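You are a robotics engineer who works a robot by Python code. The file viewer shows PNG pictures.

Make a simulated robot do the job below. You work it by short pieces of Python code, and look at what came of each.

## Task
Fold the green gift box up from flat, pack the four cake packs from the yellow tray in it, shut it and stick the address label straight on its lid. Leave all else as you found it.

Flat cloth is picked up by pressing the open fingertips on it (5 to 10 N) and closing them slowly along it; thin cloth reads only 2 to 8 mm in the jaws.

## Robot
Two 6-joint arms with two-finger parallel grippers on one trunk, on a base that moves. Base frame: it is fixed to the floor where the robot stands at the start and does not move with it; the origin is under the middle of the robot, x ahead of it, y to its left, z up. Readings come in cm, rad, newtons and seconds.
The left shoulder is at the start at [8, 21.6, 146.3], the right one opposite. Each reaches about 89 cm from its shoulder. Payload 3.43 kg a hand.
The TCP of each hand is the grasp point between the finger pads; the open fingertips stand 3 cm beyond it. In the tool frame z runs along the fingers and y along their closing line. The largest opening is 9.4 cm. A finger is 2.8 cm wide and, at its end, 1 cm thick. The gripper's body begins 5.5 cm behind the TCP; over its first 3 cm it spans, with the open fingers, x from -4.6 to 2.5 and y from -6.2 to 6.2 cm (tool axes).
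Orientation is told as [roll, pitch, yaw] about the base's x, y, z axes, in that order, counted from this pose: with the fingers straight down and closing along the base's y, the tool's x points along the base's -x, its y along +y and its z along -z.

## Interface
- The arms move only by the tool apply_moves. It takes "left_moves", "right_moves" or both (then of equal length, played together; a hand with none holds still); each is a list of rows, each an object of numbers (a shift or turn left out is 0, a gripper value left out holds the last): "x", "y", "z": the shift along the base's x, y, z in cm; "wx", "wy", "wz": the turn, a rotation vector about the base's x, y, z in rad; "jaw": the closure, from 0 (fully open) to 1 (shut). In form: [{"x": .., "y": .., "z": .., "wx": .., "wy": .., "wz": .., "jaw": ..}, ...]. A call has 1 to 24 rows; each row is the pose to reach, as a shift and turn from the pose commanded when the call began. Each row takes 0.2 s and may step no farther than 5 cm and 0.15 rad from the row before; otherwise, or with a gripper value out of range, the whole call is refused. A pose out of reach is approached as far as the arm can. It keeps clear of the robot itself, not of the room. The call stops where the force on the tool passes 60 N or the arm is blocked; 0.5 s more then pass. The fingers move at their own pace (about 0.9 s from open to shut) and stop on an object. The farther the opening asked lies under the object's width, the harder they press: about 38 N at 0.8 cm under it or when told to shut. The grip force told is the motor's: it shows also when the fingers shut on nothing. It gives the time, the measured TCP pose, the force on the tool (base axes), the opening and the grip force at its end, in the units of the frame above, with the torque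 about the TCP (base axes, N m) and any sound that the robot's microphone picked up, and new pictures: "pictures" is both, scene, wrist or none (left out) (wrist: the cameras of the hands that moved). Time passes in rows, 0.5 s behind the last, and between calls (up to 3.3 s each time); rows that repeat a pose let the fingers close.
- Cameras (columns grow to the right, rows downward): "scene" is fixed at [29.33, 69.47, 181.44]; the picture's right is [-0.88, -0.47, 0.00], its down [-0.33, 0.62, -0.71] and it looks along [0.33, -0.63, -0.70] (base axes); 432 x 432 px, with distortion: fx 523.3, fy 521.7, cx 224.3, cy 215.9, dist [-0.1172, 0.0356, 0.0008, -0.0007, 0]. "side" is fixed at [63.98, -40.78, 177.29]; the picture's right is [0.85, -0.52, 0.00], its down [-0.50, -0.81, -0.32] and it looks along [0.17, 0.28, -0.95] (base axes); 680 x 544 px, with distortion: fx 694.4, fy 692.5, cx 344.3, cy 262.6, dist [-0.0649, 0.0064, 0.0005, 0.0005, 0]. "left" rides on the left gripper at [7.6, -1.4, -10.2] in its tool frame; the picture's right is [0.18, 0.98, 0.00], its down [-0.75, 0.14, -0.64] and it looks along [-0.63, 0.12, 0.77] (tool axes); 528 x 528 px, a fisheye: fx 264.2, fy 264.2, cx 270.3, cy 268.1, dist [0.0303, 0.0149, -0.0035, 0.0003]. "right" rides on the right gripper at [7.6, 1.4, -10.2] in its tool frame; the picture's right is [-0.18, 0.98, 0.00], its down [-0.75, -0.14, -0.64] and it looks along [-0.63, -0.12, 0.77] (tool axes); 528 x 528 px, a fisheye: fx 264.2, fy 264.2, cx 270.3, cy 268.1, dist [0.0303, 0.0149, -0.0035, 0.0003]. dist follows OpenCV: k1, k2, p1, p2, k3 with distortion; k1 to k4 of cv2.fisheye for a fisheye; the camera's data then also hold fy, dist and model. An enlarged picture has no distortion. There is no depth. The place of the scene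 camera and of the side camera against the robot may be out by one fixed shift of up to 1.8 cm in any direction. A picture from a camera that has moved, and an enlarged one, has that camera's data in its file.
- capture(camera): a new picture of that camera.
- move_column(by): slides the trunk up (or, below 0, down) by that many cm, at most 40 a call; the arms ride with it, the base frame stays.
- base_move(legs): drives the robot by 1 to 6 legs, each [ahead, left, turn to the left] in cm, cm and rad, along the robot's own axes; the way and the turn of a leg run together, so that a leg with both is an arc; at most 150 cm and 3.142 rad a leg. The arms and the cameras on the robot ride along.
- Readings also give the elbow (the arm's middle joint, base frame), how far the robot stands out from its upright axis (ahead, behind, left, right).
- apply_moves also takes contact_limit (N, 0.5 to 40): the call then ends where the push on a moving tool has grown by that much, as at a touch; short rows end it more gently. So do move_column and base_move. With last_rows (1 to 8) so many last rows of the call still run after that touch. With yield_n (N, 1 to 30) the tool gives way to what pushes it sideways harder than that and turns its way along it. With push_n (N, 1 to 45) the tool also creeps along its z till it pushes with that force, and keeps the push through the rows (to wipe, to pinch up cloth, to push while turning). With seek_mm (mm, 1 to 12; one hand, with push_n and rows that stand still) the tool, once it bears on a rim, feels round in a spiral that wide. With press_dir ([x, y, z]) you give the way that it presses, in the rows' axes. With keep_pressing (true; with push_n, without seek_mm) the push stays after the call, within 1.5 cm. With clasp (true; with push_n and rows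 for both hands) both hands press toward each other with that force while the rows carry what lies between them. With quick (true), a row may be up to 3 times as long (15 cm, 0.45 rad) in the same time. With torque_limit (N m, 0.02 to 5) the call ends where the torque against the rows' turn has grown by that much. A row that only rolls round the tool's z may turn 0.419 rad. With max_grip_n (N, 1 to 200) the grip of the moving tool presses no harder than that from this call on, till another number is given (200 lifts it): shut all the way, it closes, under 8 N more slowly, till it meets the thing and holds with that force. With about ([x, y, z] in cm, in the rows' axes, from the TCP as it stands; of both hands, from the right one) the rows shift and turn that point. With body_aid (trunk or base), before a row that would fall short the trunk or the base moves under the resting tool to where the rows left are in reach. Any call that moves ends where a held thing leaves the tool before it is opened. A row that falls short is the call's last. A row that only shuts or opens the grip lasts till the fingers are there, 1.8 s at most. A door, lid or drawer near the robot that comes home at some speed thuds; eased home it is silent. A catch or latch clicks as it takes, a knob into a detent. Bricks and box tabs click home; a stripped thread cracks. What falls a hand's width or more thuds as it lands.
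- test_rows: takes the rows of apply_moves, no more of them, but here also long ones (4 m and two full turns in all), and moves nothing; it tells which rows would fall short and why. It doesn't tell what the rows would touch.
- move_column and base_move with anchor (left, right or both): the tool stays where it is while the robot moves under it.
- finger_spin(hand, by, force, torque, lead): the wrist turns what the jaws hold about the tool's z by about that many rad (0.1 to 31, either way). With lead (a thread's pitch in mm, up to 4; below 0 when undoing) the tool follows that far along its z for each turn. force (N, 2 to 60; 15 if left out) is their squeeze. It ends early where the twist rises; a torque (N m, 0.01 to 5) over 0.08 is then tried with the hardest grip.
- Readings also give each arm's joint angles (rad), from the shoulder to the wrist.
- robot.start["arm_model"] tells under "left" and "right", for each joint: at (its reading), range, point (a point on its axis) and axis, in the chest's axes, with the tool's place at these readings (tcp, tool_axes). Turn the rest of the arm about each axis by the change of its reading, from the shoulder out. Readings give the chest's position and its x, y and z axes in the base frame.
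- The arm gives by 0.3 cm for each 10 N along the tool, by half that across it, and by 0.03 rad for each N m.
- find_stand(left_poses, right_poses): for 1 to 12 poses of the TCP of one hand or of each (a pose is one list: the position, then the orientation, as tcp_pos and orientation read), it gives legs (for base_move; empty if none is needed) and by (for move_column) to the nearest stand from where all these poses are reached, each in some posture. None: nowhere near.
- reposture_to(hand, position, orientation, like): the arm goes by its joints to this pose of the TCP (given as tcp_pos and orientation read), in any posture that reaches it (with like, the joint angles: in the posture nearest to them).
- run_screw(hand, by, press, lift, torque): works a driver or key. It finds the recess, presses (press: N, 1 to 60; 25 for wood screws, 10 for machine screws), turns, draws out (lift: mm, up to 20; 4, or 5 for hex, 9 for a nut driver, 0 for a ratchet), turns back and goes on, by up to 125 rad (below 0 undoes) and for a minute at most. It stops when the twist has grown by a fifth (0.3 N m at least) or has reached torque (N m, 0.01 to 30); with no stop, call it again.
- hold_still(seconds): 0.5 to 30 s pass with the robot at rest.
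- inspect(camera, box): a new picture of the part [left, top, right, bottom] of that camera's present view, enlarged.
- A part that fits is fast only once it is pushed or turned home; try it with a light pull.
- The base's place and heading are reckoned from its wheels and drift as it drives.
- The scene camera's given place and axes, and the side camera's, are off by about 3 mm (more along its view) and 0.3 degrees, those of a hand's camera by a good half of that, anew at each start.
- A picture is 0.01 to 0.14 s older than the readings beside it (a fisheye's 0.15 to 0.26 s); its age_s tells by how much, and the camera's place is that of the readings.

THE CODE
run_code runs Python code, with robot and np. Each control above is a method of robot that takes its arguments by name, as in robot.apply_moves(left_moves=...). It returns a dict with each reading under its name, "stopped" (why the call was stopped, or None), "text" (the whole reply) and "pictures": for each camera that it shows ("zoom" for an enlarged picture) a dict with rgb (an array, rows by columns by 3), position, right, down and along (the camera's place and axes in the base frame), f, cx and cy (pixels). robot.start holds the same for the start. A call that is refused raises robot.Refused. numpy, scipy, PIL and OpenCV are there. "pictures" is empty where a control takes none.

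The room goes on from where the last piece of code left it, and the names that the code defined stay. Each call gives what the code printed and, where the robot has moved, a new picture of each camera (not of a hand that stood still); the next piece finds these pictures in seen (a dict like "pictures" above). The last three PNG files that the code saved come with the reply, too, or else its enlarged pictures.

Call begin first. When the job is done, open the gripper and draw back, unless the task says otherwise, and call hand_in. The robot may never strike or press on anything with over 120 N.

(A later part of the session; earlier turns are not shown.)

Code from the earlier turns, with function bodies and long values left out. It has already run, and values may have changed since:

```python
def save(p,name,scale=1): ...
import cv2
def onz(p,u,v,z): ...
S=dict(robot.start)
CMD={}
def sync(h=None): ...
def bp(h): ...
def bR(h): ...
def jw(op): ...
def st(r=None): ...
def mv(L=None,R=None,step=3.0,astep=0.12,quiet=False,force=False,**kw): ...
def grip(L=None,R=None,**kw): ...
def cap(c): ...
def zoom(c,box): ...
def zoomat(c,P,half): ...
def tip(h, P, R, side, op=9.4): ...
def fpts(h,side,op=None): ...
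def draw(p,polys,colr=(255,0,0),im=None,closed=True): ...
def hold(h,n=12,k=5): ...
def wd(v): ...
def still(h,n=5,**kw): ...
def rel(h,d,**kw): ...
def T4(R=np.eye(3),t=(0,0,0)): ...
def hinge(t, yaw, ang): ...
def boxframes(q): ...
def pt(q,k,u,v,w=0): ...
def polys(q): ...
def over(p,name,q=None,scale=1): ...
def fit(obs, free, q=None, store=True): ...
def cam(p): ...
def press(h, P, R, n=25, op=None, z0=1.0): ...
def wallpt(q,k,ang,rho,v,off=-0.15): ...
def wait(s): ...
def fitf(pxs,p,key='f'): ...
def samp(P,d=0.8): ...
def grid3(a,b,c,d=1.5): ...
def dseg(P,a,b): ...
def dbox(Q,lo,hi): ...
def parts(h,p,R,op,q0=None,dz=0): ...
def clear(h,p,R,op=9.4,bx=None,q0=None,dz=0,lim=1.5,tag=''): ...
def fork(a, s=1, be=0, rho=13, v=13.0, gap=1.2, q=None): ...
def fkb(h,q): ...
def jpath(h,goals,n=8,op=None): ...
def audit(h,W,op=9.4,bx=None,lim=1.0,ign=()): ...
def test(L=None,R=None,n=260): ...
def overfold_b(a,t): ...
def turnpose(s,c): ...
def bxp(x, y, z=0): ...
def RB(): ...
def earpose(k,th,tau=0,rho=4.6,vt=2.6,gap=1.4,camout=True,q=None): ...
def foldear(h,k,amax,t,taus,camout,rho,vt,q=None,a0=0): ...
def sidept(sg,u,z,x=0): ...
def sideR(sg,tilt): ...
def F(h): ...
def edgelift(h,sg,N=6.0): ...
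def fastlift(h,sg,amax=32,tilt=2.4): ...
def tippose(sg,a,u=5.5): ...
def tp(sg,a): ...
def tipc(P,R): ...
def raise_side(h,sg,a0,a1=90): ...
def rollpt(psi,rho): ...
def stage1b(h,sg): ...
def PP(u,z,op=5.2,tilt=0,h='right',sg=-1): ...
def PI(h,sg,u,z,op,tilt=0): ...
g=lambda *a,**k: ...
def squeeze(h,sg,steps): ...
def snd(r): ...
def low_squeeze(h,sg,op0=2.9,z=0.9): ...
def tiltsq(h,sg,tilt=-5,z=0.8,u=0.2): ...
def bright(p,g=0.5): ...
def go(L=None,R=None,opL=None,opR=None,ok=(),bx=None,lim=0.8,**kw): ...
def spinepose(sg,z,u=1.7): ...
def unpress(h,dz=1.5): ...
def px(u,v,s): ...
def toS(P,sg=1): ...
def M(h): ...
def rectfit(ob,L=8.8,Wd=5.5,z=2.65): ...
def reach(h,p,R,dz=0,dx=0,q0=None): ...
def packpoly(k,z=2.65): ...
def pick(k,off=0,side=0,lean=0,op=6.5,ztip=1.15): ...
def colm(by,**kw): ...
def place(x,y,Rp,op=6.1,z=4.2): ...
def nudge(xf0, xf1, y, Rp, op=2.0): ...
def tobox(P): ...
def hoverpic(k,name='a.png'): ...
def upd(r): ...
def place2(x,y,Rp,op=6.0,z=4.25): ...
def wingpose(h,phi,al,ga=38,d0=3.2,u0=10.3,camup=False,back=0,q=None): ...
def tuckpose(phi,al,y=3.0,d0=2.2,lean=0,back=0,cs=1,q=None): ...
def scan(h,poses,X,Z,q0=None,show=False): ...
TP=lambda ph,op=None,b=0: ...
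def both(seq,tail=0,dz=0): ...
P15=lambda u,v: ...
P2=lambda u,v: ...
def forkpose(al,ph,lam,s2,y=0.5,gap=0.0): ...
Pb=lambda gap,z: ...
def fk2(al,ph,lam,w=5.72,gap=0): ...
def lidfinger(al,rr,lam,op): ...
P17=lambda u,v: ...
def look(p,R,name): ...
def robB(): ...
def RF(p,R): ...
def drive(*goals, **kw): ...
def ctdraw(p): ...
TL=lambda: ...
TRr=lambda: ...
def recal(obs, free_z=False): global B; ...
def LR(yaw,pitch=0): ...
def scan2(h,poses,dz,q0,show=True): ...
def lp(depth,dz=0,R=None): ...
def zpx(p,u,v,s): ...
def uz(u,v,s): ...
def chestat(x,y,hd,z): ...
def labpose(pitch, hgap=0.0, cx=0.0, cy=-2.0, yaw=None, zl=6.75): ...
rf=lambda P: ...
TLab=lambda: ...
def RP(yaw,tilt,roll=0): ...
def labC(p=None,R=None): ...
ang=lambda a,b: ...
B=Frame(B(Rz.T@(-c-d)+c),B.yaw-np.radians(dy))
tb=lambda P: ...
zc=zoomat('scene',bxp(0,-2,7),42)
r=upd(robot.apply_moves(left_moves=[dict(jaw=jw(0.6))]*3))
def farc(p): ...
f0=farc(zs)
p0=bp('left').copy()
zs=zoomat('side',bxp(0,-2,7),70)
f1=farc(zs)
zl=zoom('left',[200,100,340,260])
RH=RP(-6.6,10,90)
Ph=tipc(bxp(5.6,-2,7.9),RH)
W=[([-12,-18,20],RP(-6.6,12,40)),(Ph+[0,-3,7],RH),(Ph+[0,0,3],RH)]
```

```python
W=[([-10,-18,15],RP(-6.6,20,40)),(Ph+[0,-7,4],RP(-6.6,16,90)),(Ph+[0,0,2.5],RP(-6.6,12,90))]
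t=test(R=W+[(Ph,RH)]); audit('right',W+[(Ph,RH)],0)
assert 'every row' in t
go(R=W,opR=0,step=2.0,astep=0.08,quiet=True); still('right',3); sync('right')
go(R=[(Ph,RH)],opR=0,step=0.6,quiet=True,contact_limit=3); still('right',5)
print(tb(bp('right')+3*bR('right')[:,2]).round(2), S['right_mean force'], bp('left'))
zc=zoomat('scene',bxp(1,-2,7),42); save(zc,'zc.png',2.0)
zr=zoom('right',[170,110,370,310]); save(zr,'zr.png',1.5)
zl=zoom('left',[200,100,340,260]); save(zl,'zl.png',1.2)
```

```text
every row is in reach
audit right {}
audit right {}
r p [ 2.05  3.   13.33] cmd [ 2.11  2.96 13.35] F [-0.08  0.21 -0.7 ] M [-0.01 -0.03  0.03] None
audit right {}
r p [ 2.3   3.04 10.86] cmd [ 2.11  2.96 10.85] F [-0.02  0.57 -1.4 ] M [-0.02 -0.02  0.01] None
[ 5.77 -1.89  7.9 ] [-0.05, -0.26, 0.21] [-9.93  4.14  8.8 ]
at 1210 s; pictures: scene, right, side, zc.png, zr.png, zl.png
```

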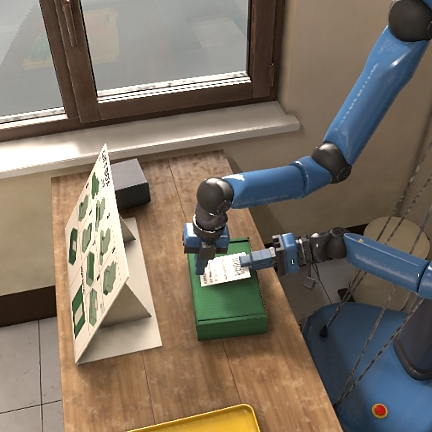

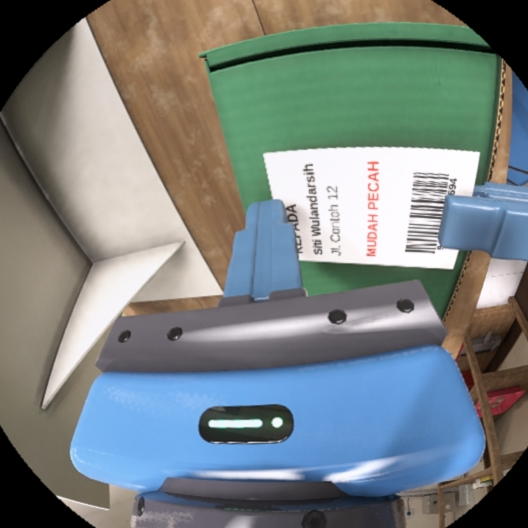

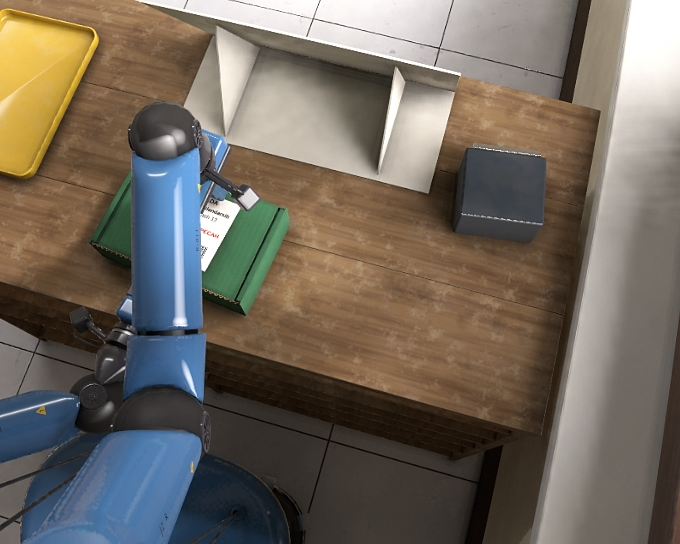

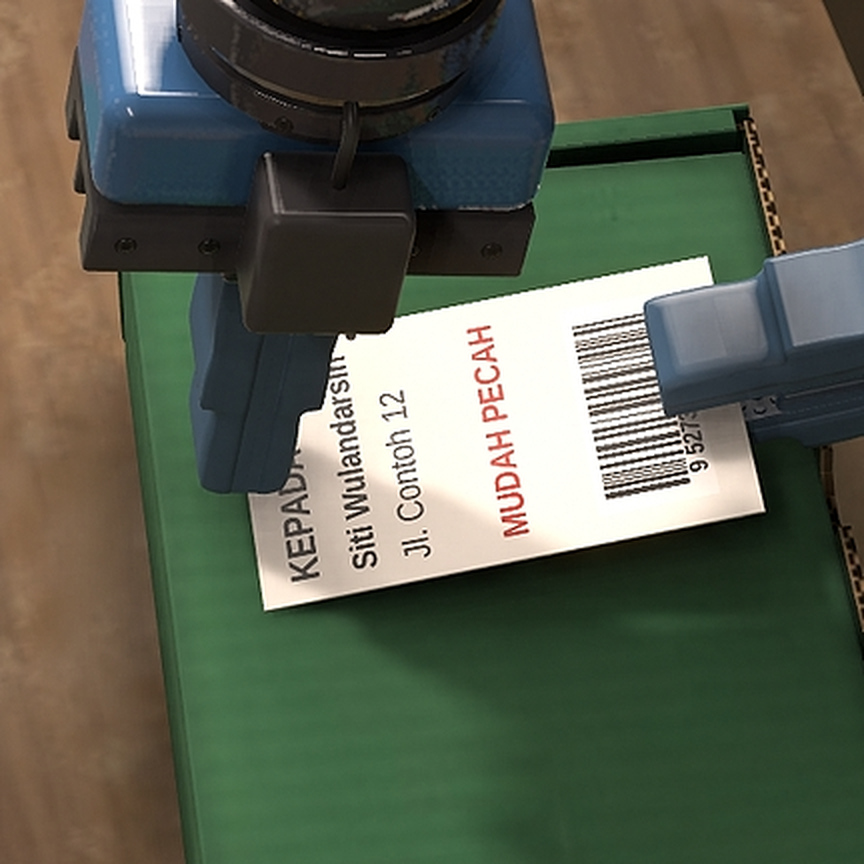

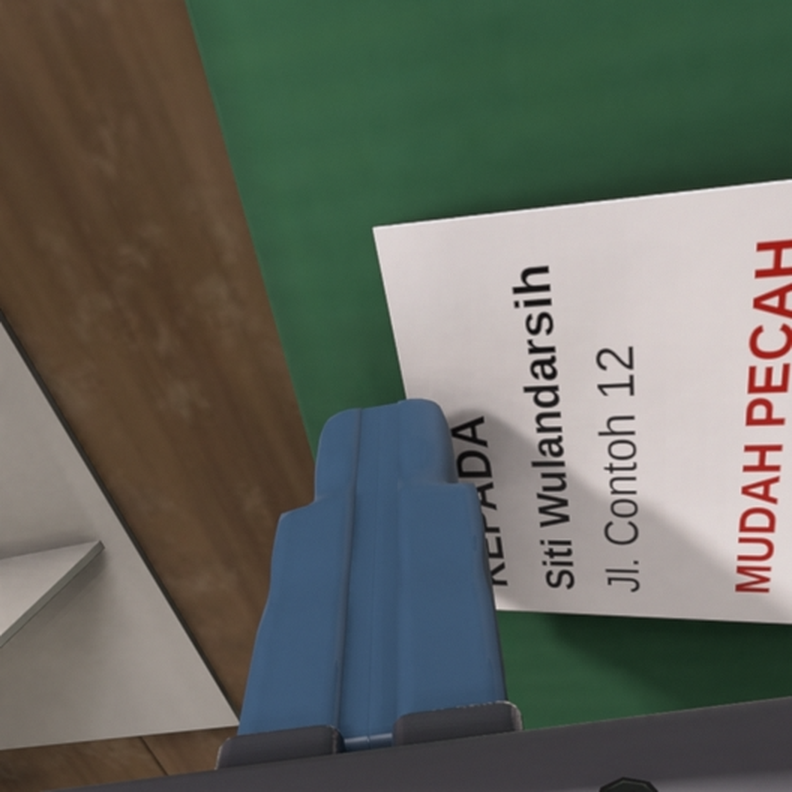

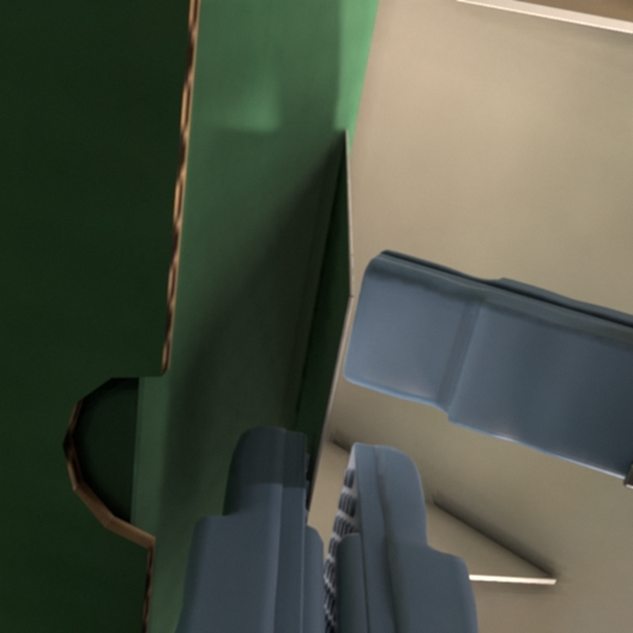

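```python
def mf(h,t=1.2):
    upd(robot.hold_still(seconds=t)); return B.R.T@np.array(S[h+'_mean force'] if S.get(h+'_mean force') is not None else S[h+'_contact_force'])
r=upd(robot.hold_still(seconds=1.5)); print([l for l in r['text'].split('\n') if 'force' in l])
rel('right',RB()@[-0.45,-0.05,-0.45],step=0.15); still('right',7)
f0=np.array(S['right_mean force']); print(f0)
for i in range(14):
    rel('right',[0,0,-0.06]); mv(R=[(None,None)]*8,quiet=True)
    f=np.array(S['right_mean force']); print(i,tb(bp('right')+3*bR('right')[:,2]).round(2),f)
    if f[2]>0.7: break
zr=zoom('right',[170,110,370,310]); save(zr,'zr.png',1.2)
zl=zoom('left',[200,100,340,260]); save(zl,'zl.png',1.2)
```

```text
['left_contact_force: [-0.6, -0.1, -0.5]', 'left_mean force: [0.03, -0.15, -0.01]', 'left_grip_force: 0.0', 'right_contact_force: [0.2, -0.8, -0.1]', 'right_mean force: [-0.18, 0.13, 0.02]', 'right_grip_force: 14.2']
r p [ 1.84  3.15 10.42] cmd [ 1.66  2.96 10.4 ] F [-0.02  0.57 -1.  ] M [0.02 0.02 0.02] None
[-0.12 -0.07  0.28]
0 [ 5.18 -1.94  7.43] [0.08 0.11 0.11]
1 [ 5.35 -2.01  7.45] [ 0.2   0.23 -0.04]
2 [ 5.22 -2.16  7.45] [-0.09  0.11  0.15]
3 [ 5.22 -2.13  7.27] [-0.14 -0.09 -0.12]
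4 [ 5.08 -2.13  7.12] [ 0.02 -0.09 -0.08]
5 [ 5.24 -1.94  7.07] [0.1  0.06 0.05]
6 [ 5.25 -1.93  7.05] [-0.05  0.01  0.13]
7 [ 5.21 -1.93  7.03] [0.19 0.07 1.7 ]
at 1231 s; pictures: scene, right, side, zr.png, zl.png
```

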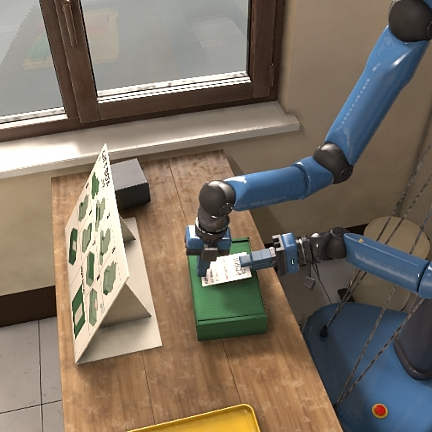

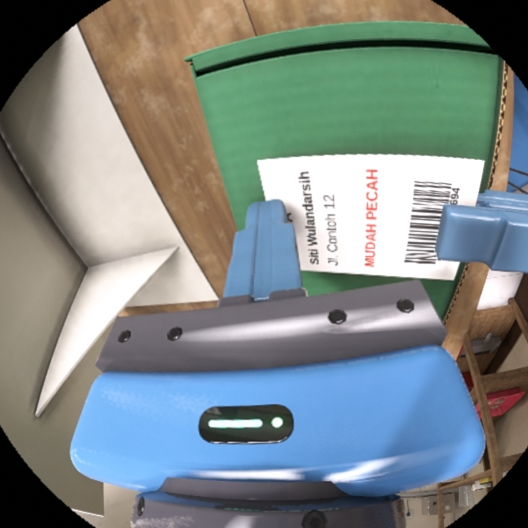

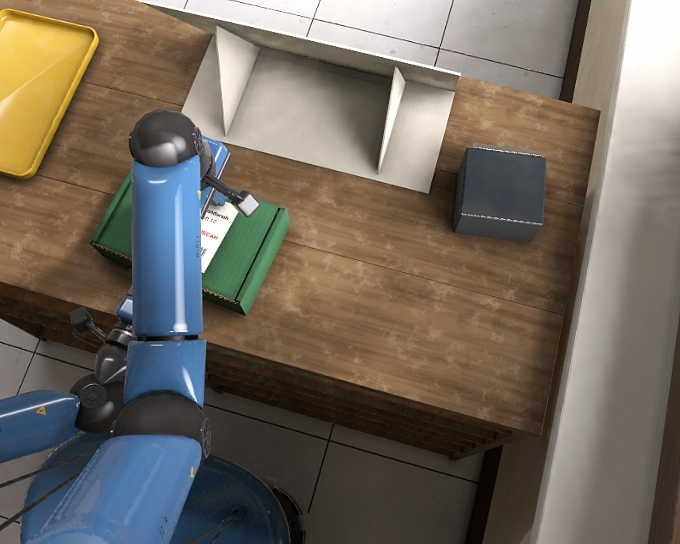

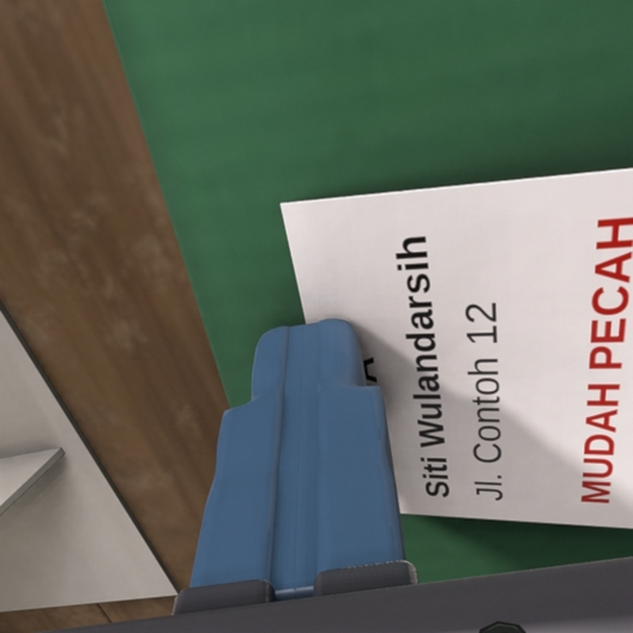

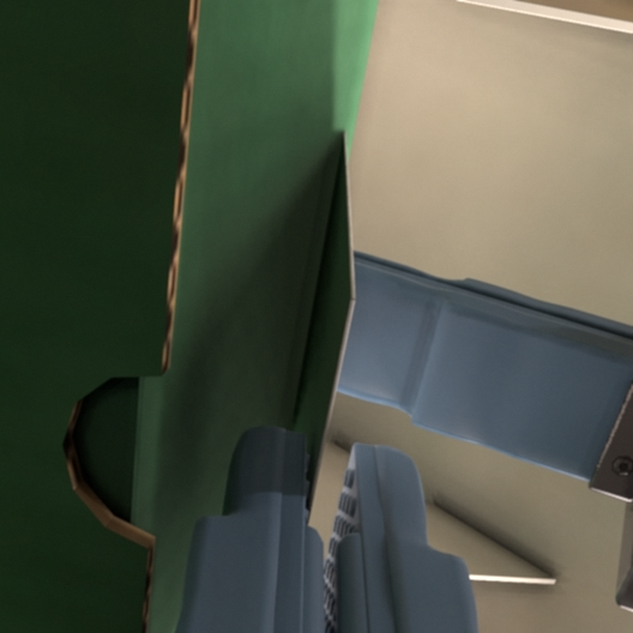

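```python
pr0=cap('right')
rel('left',RB()@[-1.0,0,0.03],step=0.1); mv(L=[(None,None)]*6,quiet=True); print(bp('left'),S['left_mean force'],S['right_mean force'])
pr1=cap('right')
save(np.hstack([pr0['rgb'][110:330,230:528],pr1['rgb'][110:330,230:528]]),'cmp.png',2.0)
zl=zoom('left',[200,100,340,260]); save(zl,'zl.png',1.2)
```

```text
[-10.99   4.18   8.87] [-0.03, -0.1, -0.01] [0.05, -0.07, 0.84]
at 1235 s; pictures: scene, left, side, cmp.png, zl.png
```

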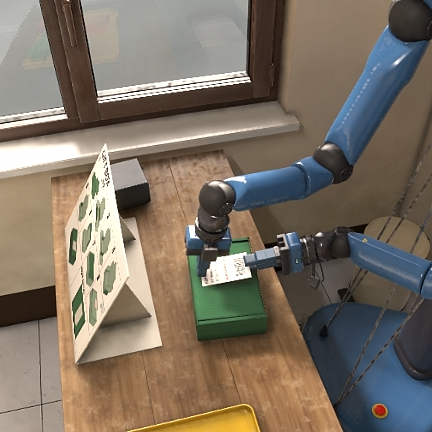

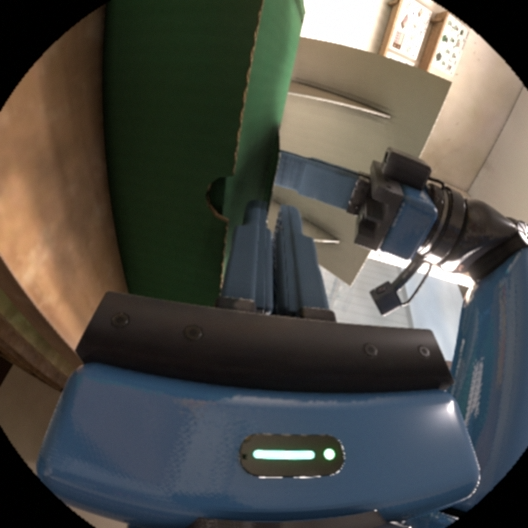

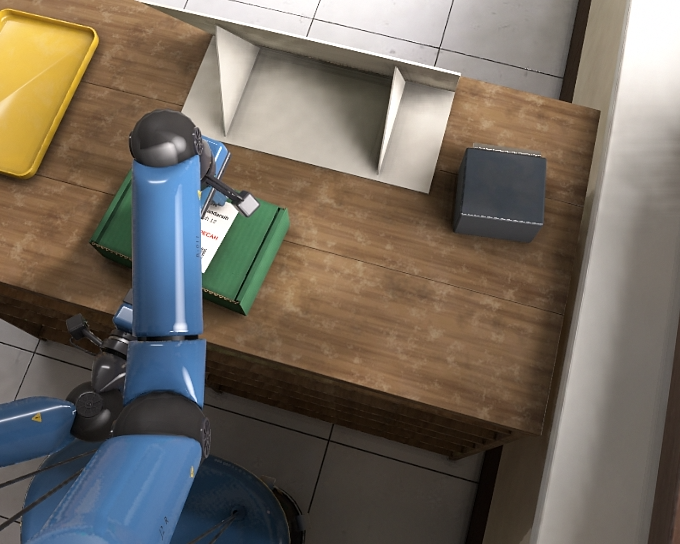

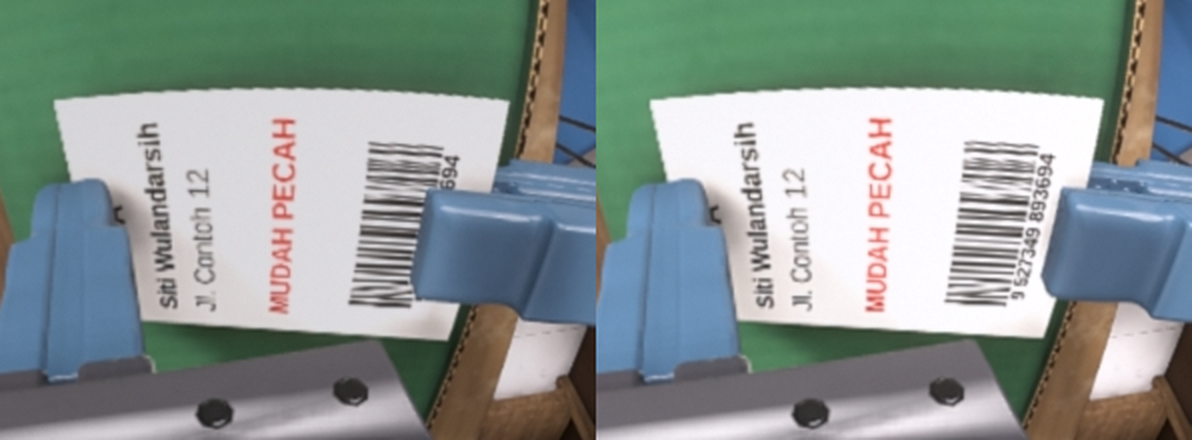

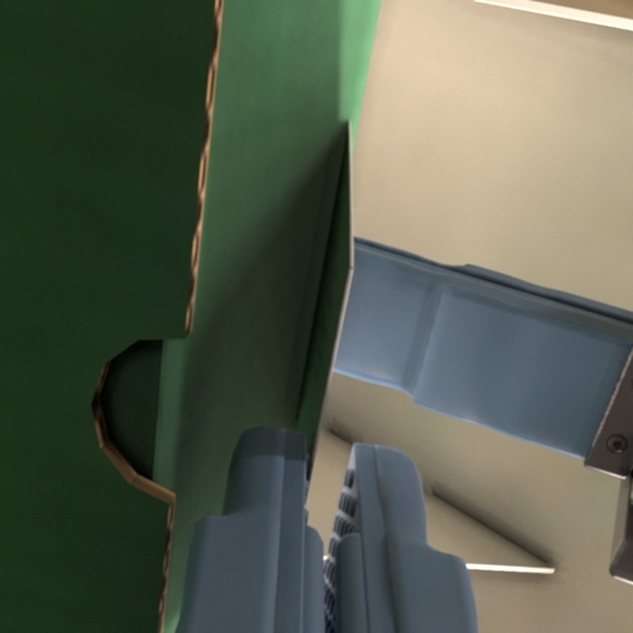

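```python
r=rel('left',RB()@[-1.5,0,0.0],step=0.15); print(snd(r))
r=mv(L=[(None,None)]*6,quiet=True); print(bp('left'),S['left_mean force'],S['right_mean force'],snd(r))
pr2=cap('right')
save(np.hstack([pr1['rgb'][110:330,230:528],pr2['rgb'][110:330,230:528]]),'cmp.png',2.0)
zl=zoom('left',[180,80,340,260]); save(zl,'zl.png',1.4)
zc=zoomat('scene',bxp(1,-2,7),42); save(zc,'zc.png',2.0)
```

```text
[]
[-12.41   4.44   8.85] [-0.08, 0.15, -0.01] [0.27, 0.01, 0.0] []
at 1239 s; pictures: scene, left, side, cmp.png, zl.png, zc.png
```

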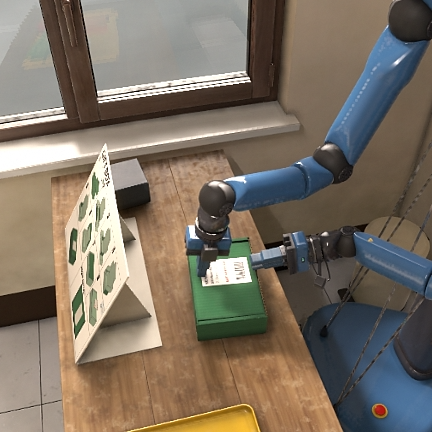

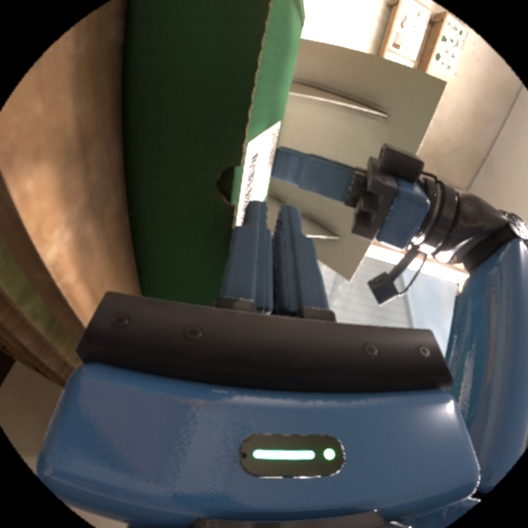

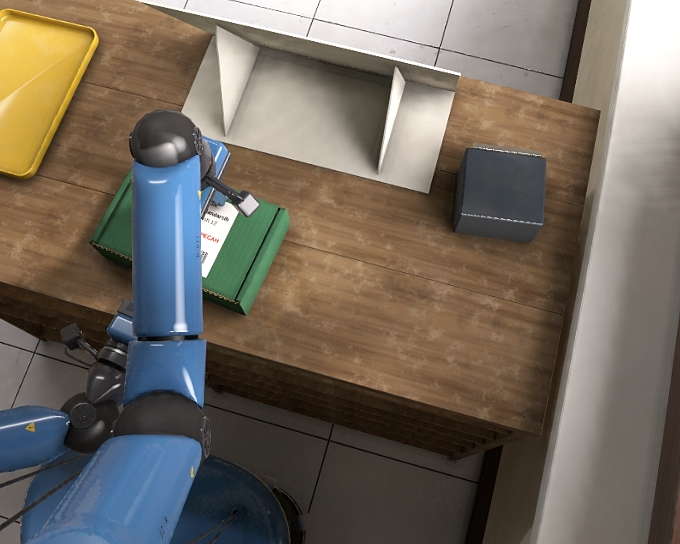

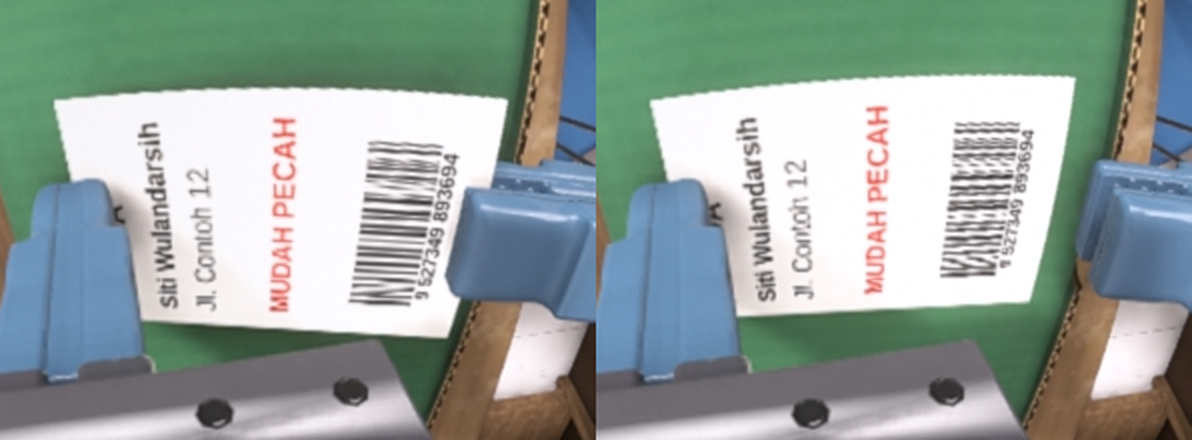

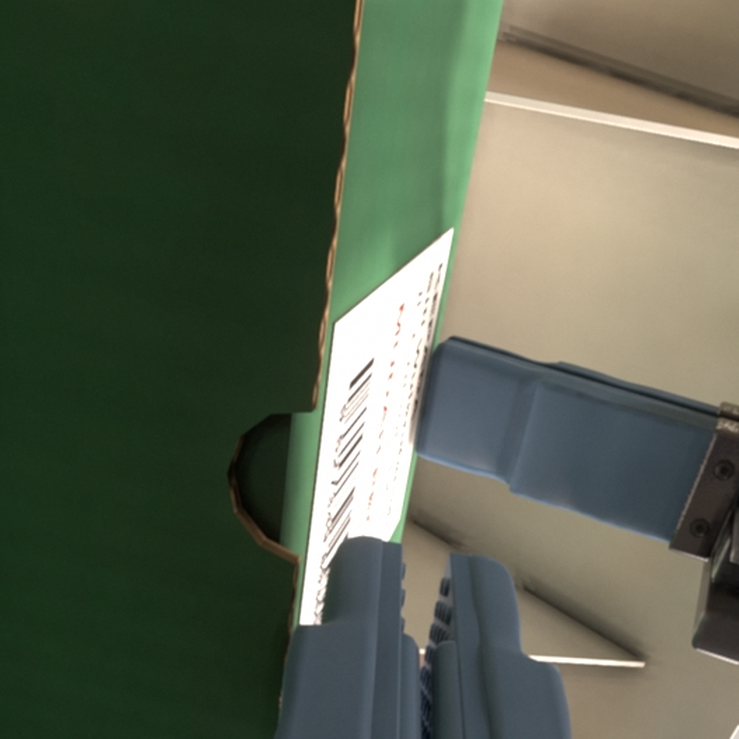

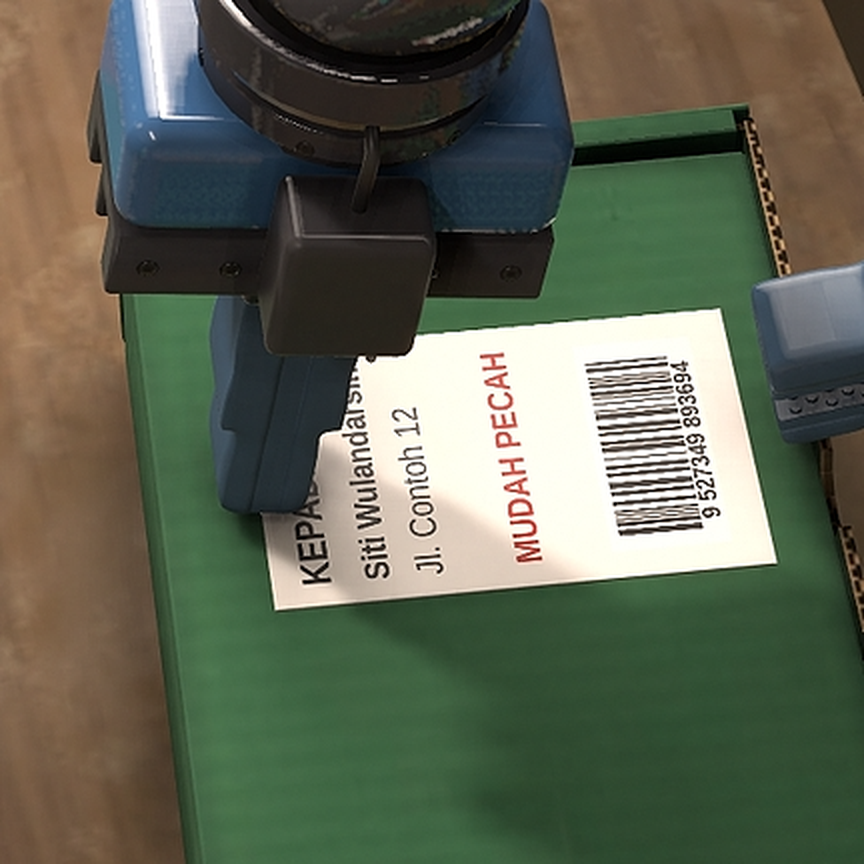

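```python
Q=np.array([onz(zc,*uz(*uv,2.0),z) for uv,z in [((274,610),6.75),((777,564),6.55),((720,309),6.55),((420,334),6.7),((262,514),6.75)]]); print(tb(Q).round(2))
print('left edge',ang(tb(Q[1]),tb(Q[0])),'right edge',ang(tb(Q[2]),tb(Q[3])),'near edge',ang(tb(Q[2]),tb(Q[1]))-90)
rel('left',RB()@[-3,0,1.0],step=1)
zr=zoom('right',[230,20,528,318]); save(zr,'zr.png',1.8)
```

```text
[[ 5.24  2.09  6.75]
 [-6.15  2.27  6.55]
 [-6.18 -5.37  6.55]
 [ 0.94 -5.48  6.7 ]
 [ 5.2  -0.65  6.75]]
left edge -0.8981551714342926 right edge -0.9515745938391962 near edge -0.2255443227140006
t=1239.6 stop=None
  !! left hand out of reach, approached as far as the arm can: row 4 (row 4: the arm would meet the robot's body; short by 0.3 cm and 0.0 rad)
 l p=[-14.98   4.55   9.7 ] z=[ 0.98 -0.11 -0.16] y=[ 0.16 -0.02  0.99] F=[-0.99  0.11  0.1 ] M=[ 0.01 -0.02  0.01] op=0.58 g=0.1
 r p=[ 1.83  2.91 10.01] z=[ 0.17 -0.02 -0.99] y=[-0.98  0.12 -0.17] F=[0.99 0.03 0.2 ] M=[ 0.01  0.   -0.03] op=0.0 g=13.8
at 1240 s; pictures: scene, left, side, zr.png
```

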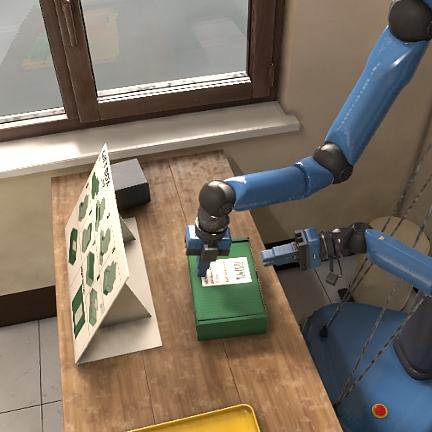

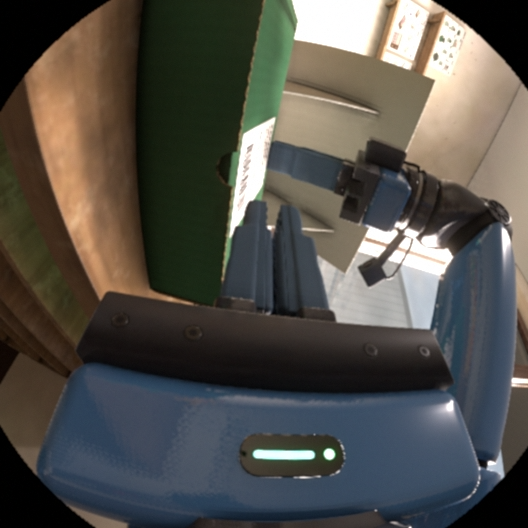

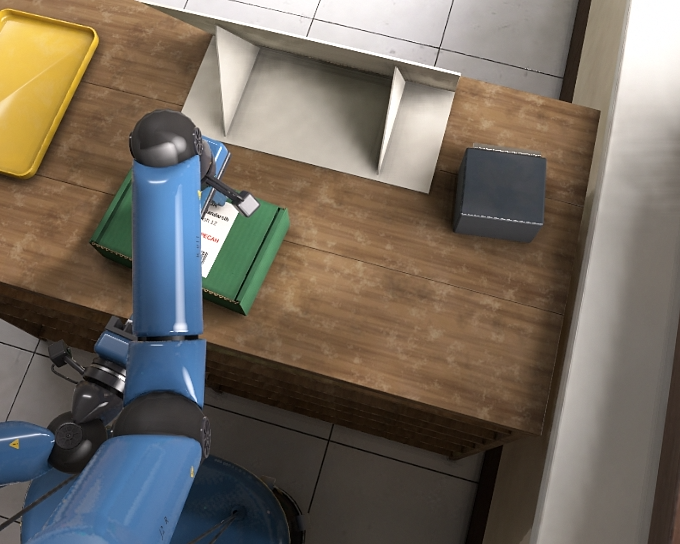

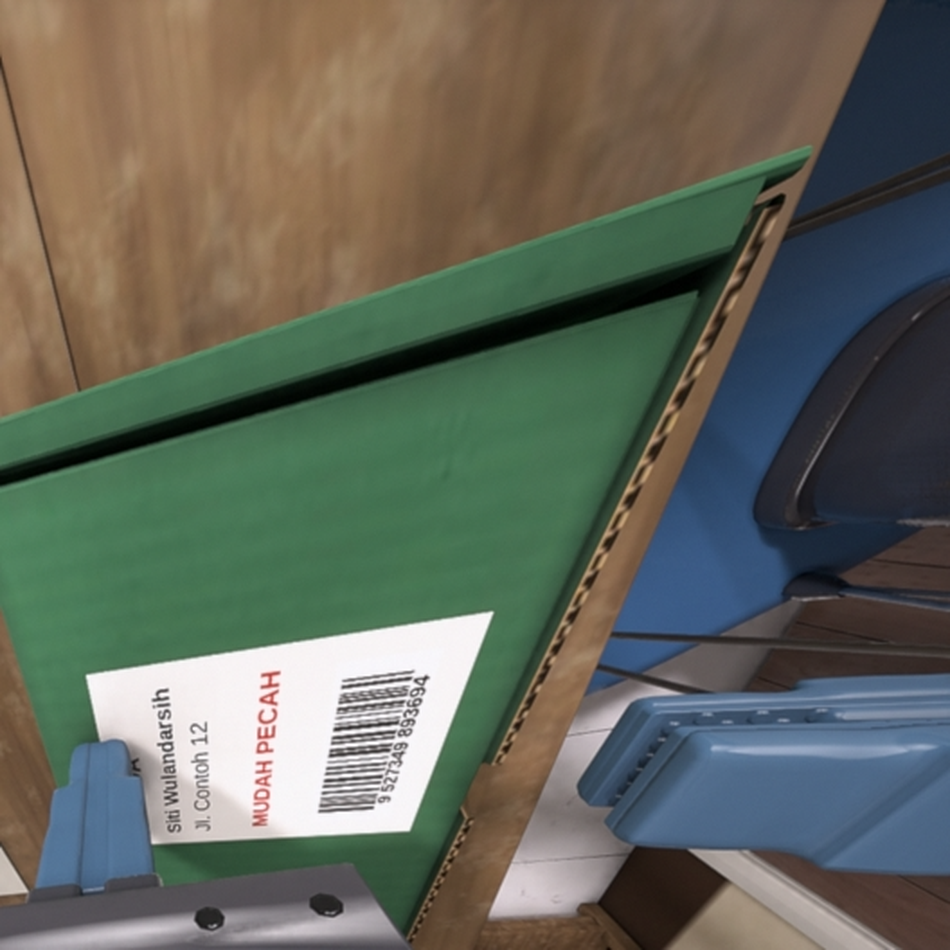

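```python
sync('left')
W=[([-15,12,10],LR(-6,9.5)),([-14,24,14],LR(-10,10))]
t=test(L=W); assert 'every row' in t
go(L=W,step=1.5,quiet=True,contact_limit=6); still('left',3)
def tipb(): return tb(bp('right')+3*bR('right')[:,2]).round(2)
for n in (4,8):
    r=mv(R=[(None,None)]*10,quiet=True,push_n=n,press_dir=wd([0,0,-1])); print(n,tipb(),F('right'),S['right_mean force'],snd(r),r['stopped'])
zl=zoomat('left',bxp(0,-2,7),80); save(zl,'zl.png',1.4)
zc=zoomat('scene',bxp(1,-2,7),42); save(zc,'zc.png',2.0)
```

```text
every row is in reach
audit left {}
l p [-14.12  23.93  14.11] cmd [-14.  24.  14.] F [-1.    0.25  0.  ] M [-0.02  0.02 -0.01] None
4 [ 5.32 -2.11  6.88] [ 0.61 -1.68  3.5 ] [1.4, -0.07, 3.29] [] None
8 [ 5.32 -2.11  6.85] [ 0.32 -1.41  6.6 ] [1.47, -0.71, 7.42] [] None
at 1253 s; pictures: scene, left, side, zl.png, zc.png
```

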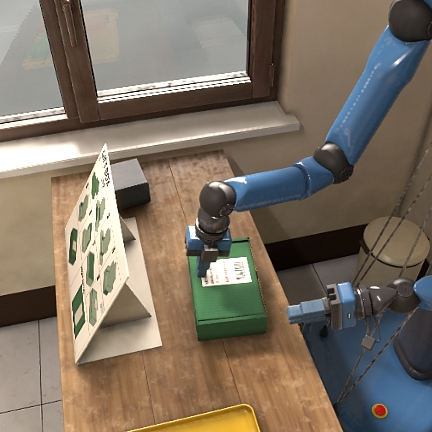

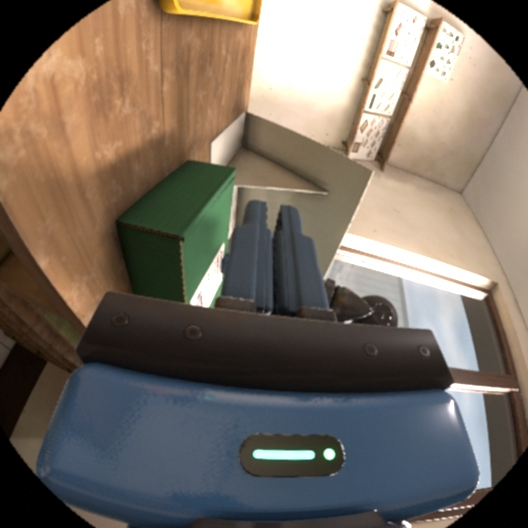

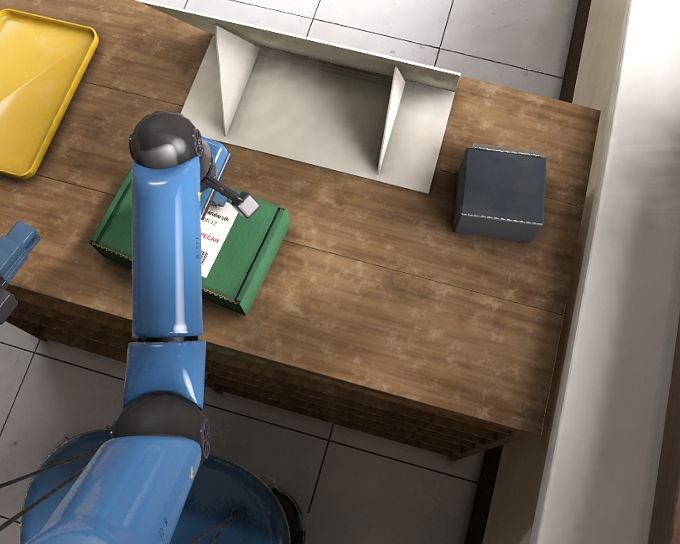

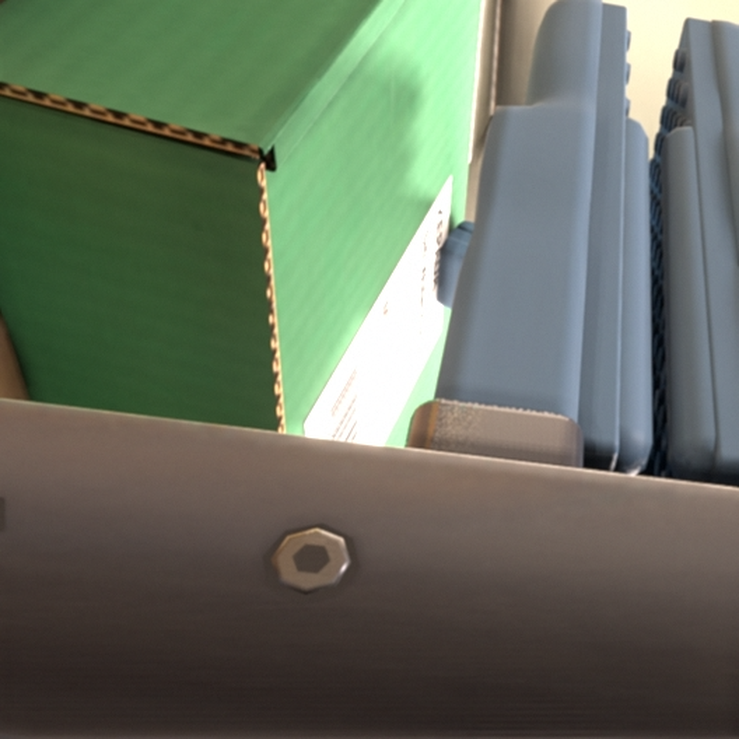

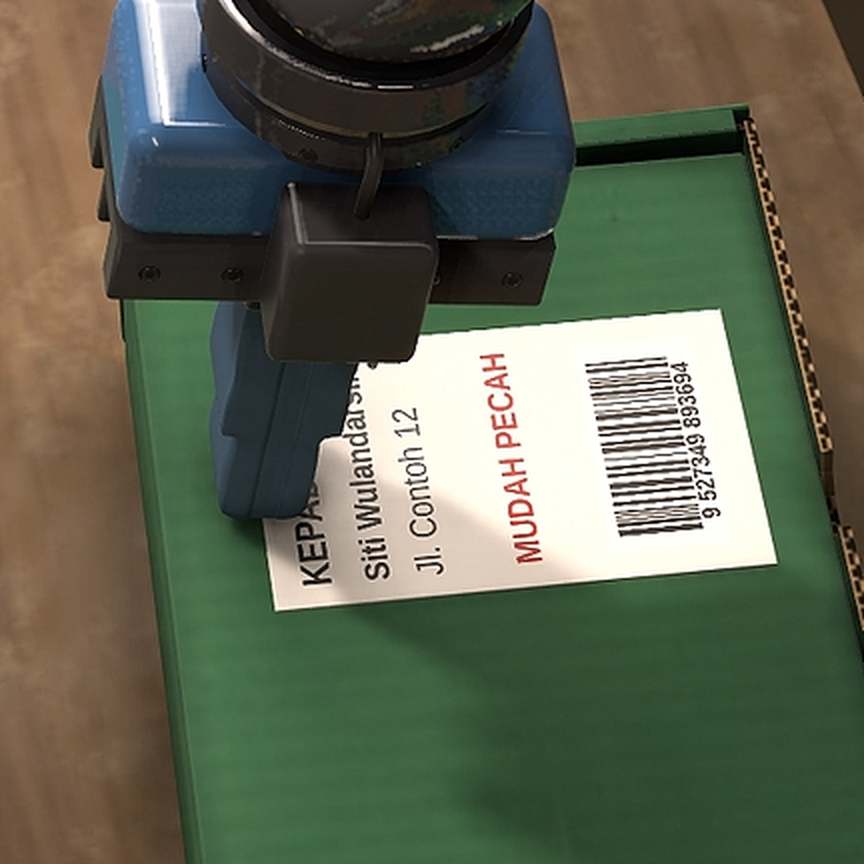

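```python
def dab(x,y,n=8,rows_=10,R=None):
    R=RH if R is None else R
    sync('right')
    up=CMD['right'][0]*1; up[2]=tipc(bxp(0,0,7.7),R)[2]
    mv(R=[(up,None)],step=0.5,quiet=True); mv(R=[(None,None)]*2,quiet=True); sync('right')
    zl_=6.85-0.02*(5.3-x)
    mv(R=[(tipc(bxp(x,y,7.7),R),R)],step=1.5,quiet=True); mv(R=[(tipc(bxp(x,y,zl_+0.15),R),R)],step=0.25,quiet=True,contact_limit=4)
    r=mv(R=[(None,None)]*rows_,quiet=True,push_n=n,press_dir=wd([0,0,-1])); print((x,y),n,tipb(),S['right_mean force'],F('right'),snd(r),r['stopped'])
test(R=[(tipc(bxp(x,y,7.7),RH),RH) for x,y in[(0.5,-1.8),(-4.4,-1.8),(-4.4,0.3),(-4.4,-4)]])
dab(0.4,-1.8,8,12)
zc=zoomat('scene',bxp(1,-2,7),42); save(zc,'zc.png',2.0)
zr=zoom('right',[130,20,480,370]); save(zr,'zr.png',1.6)
```

```text
every row is in reach
(0.4, -1.8) 8 [ 0.43 -1.81  6.74] [-0.03, -1.15, 7.28] [-1.22 -1.73  9.9 ] [] None
at 1260 s; pictures: scene, right, side, zc.png, zr.png
```

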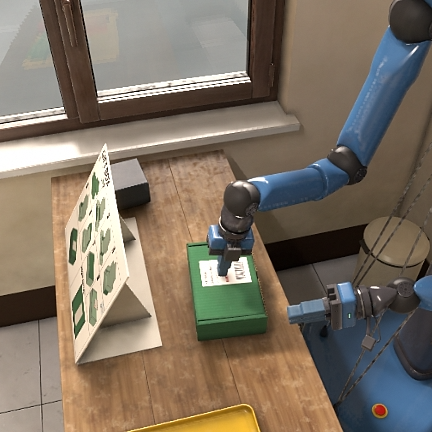

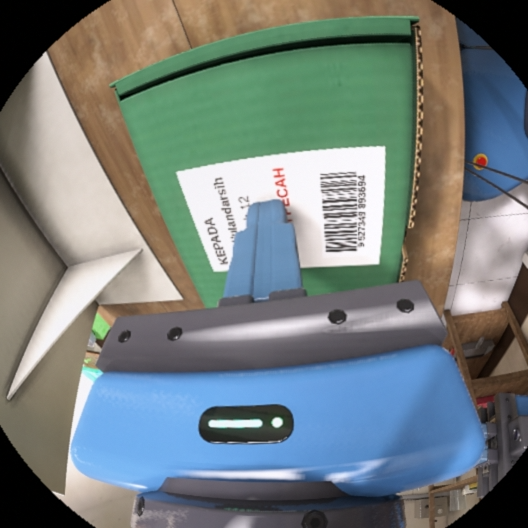

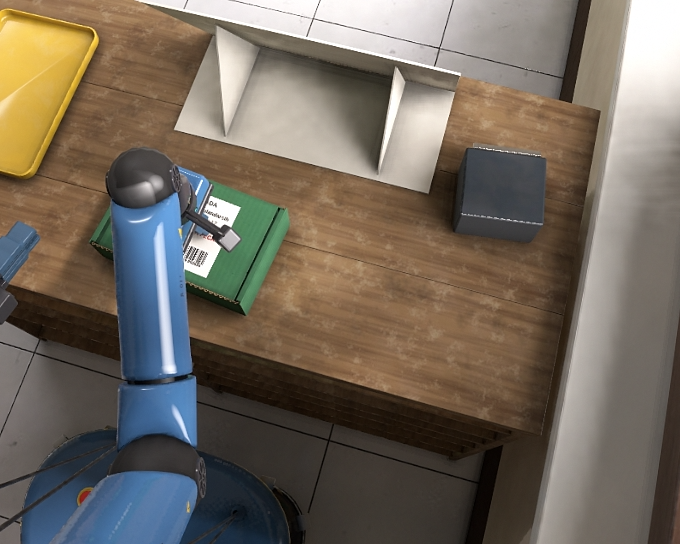

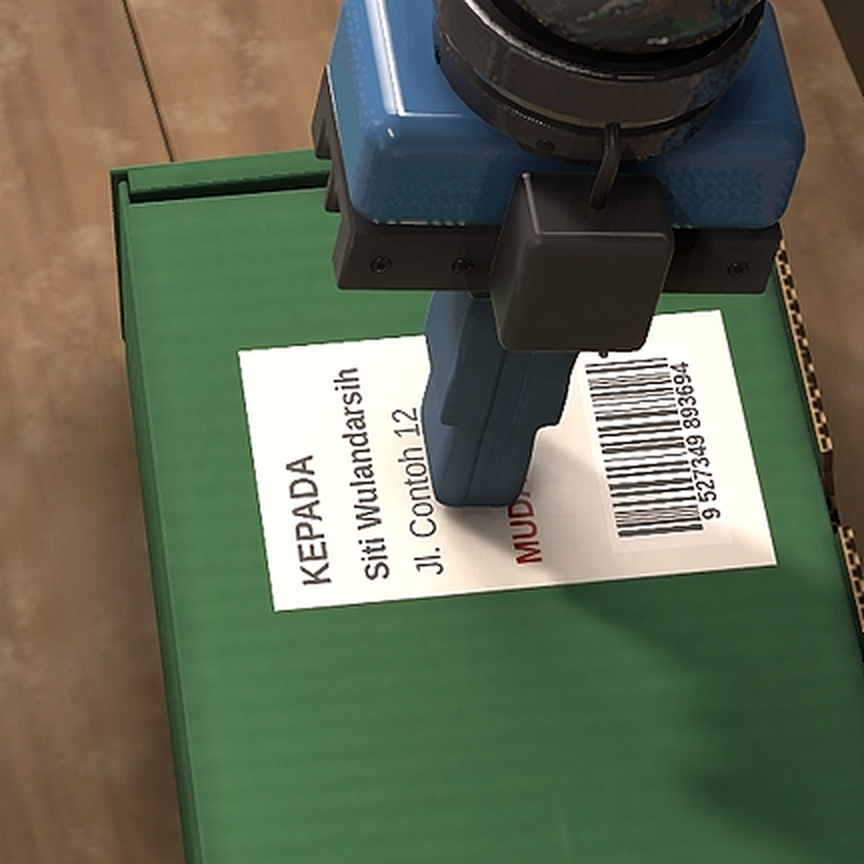

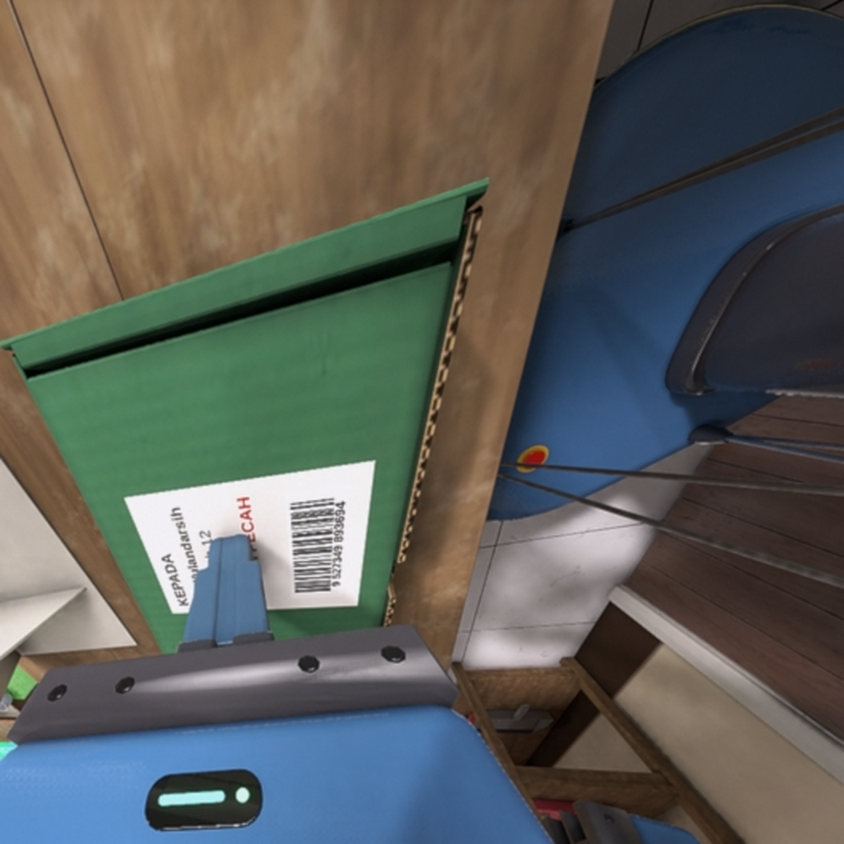

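```python
pts=[(-4.3,-1.8),(-4.3,0.4),(-2,0.4),(0.3,0.4),(2.5,0.4),(4.8,0.4),(4.8,-1.8),(4.8,-3.9),(2.5,-3.9),(0.3,-3.9),(-2,-3.9),(-4.3,-3.9),(-2,-1.8),(2.5,-1.8)]
for x,y in pts:
    dab(x,y,10,10)
    if tipb()[2]<6.2: print('lid sinks'); break
zc=zoomat('scene',bxp(1,-2,7),42); save(zc,'zc.png',2.0)
```

```text
(-4.3, -1.8) 10 [-4.36 -1.88  6.56] [0.73, -1.53, 8.67] [ 0.98 -2.31 10.9 ] [] None
(-4.3, 0.4) 10 [-4.37  0.48  6.43] [0.45, -1.49, 9.24] [-0.82 -1.01 10.4 ] [] None
(-2, 0.4) 10 [-2.05  0.2   6.52] [0.37, -1.29, 8.91] [-1.17 -1.24  8.9 ] [] None
(0.3, 0.4) 10 [0.37 0.46 6.71] [-0.61, 0.23, 8.96] [-0.94  0.75 10.6 ] [] None
(2.5, 0.4) 10 [2.4  0.52 6.82] [0.06, -1.86, 9.06] [-1.59 -1.25 10.9 ] [] None
(4.8, 0.4) 10 [4.9  0.33 6.84] [-0.15, -1.98, 9.09] [-1.43 -2.09  9.6 ] [] None
(4.8, -1.8) 10 [ 4.88 -1.75  6.92] [-0.22, -1.6, 9.2] [-0.72 -2.21 10.8 ] [] None
(4.8, -3.9) 10 [ 4.7  -3.9   7.01] [0.18, -1.51, 9.19] [-1.67 -1.04 10.  ] [] None
(2.5, -3.9) 10 [ 2.3  -3.91  6.79] [0.09, -1.21, 8.84] [ 0.12 -1.77 10.8 ] [] None
(0.3, -3.9) 10 [ 0.27 -3.89  6.67] [0.08, -1.39, 8.76] [-1.16 -1.66  9.9 ] [] None
(-2, -3.9) 10 [-2.02 -3.84  6.56] [0.01, -1.35, 8.54] [ 0.09 -0.63 10.  ] [] None
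(-4.3, -3.9) 10 [-4.4  -3.7   6.56] [0.23, -1.42, 8.8] [-1.3  -1.66  9.7 ] [] None
(-2, -1.8) 10 [-1.94 -1.75  6.52] [1.46, -0.48, 9.2] [-0.03 -1.49 10.4 ] [] None
(2.5, -1.8) 10 [ 2.65 -1.78  6.79] [-0.15, -2.11, 9.36] [-1.66 -1.32 10.1 ] [] None
at 1338 s; pictures: scene, right, side, zc.png
```

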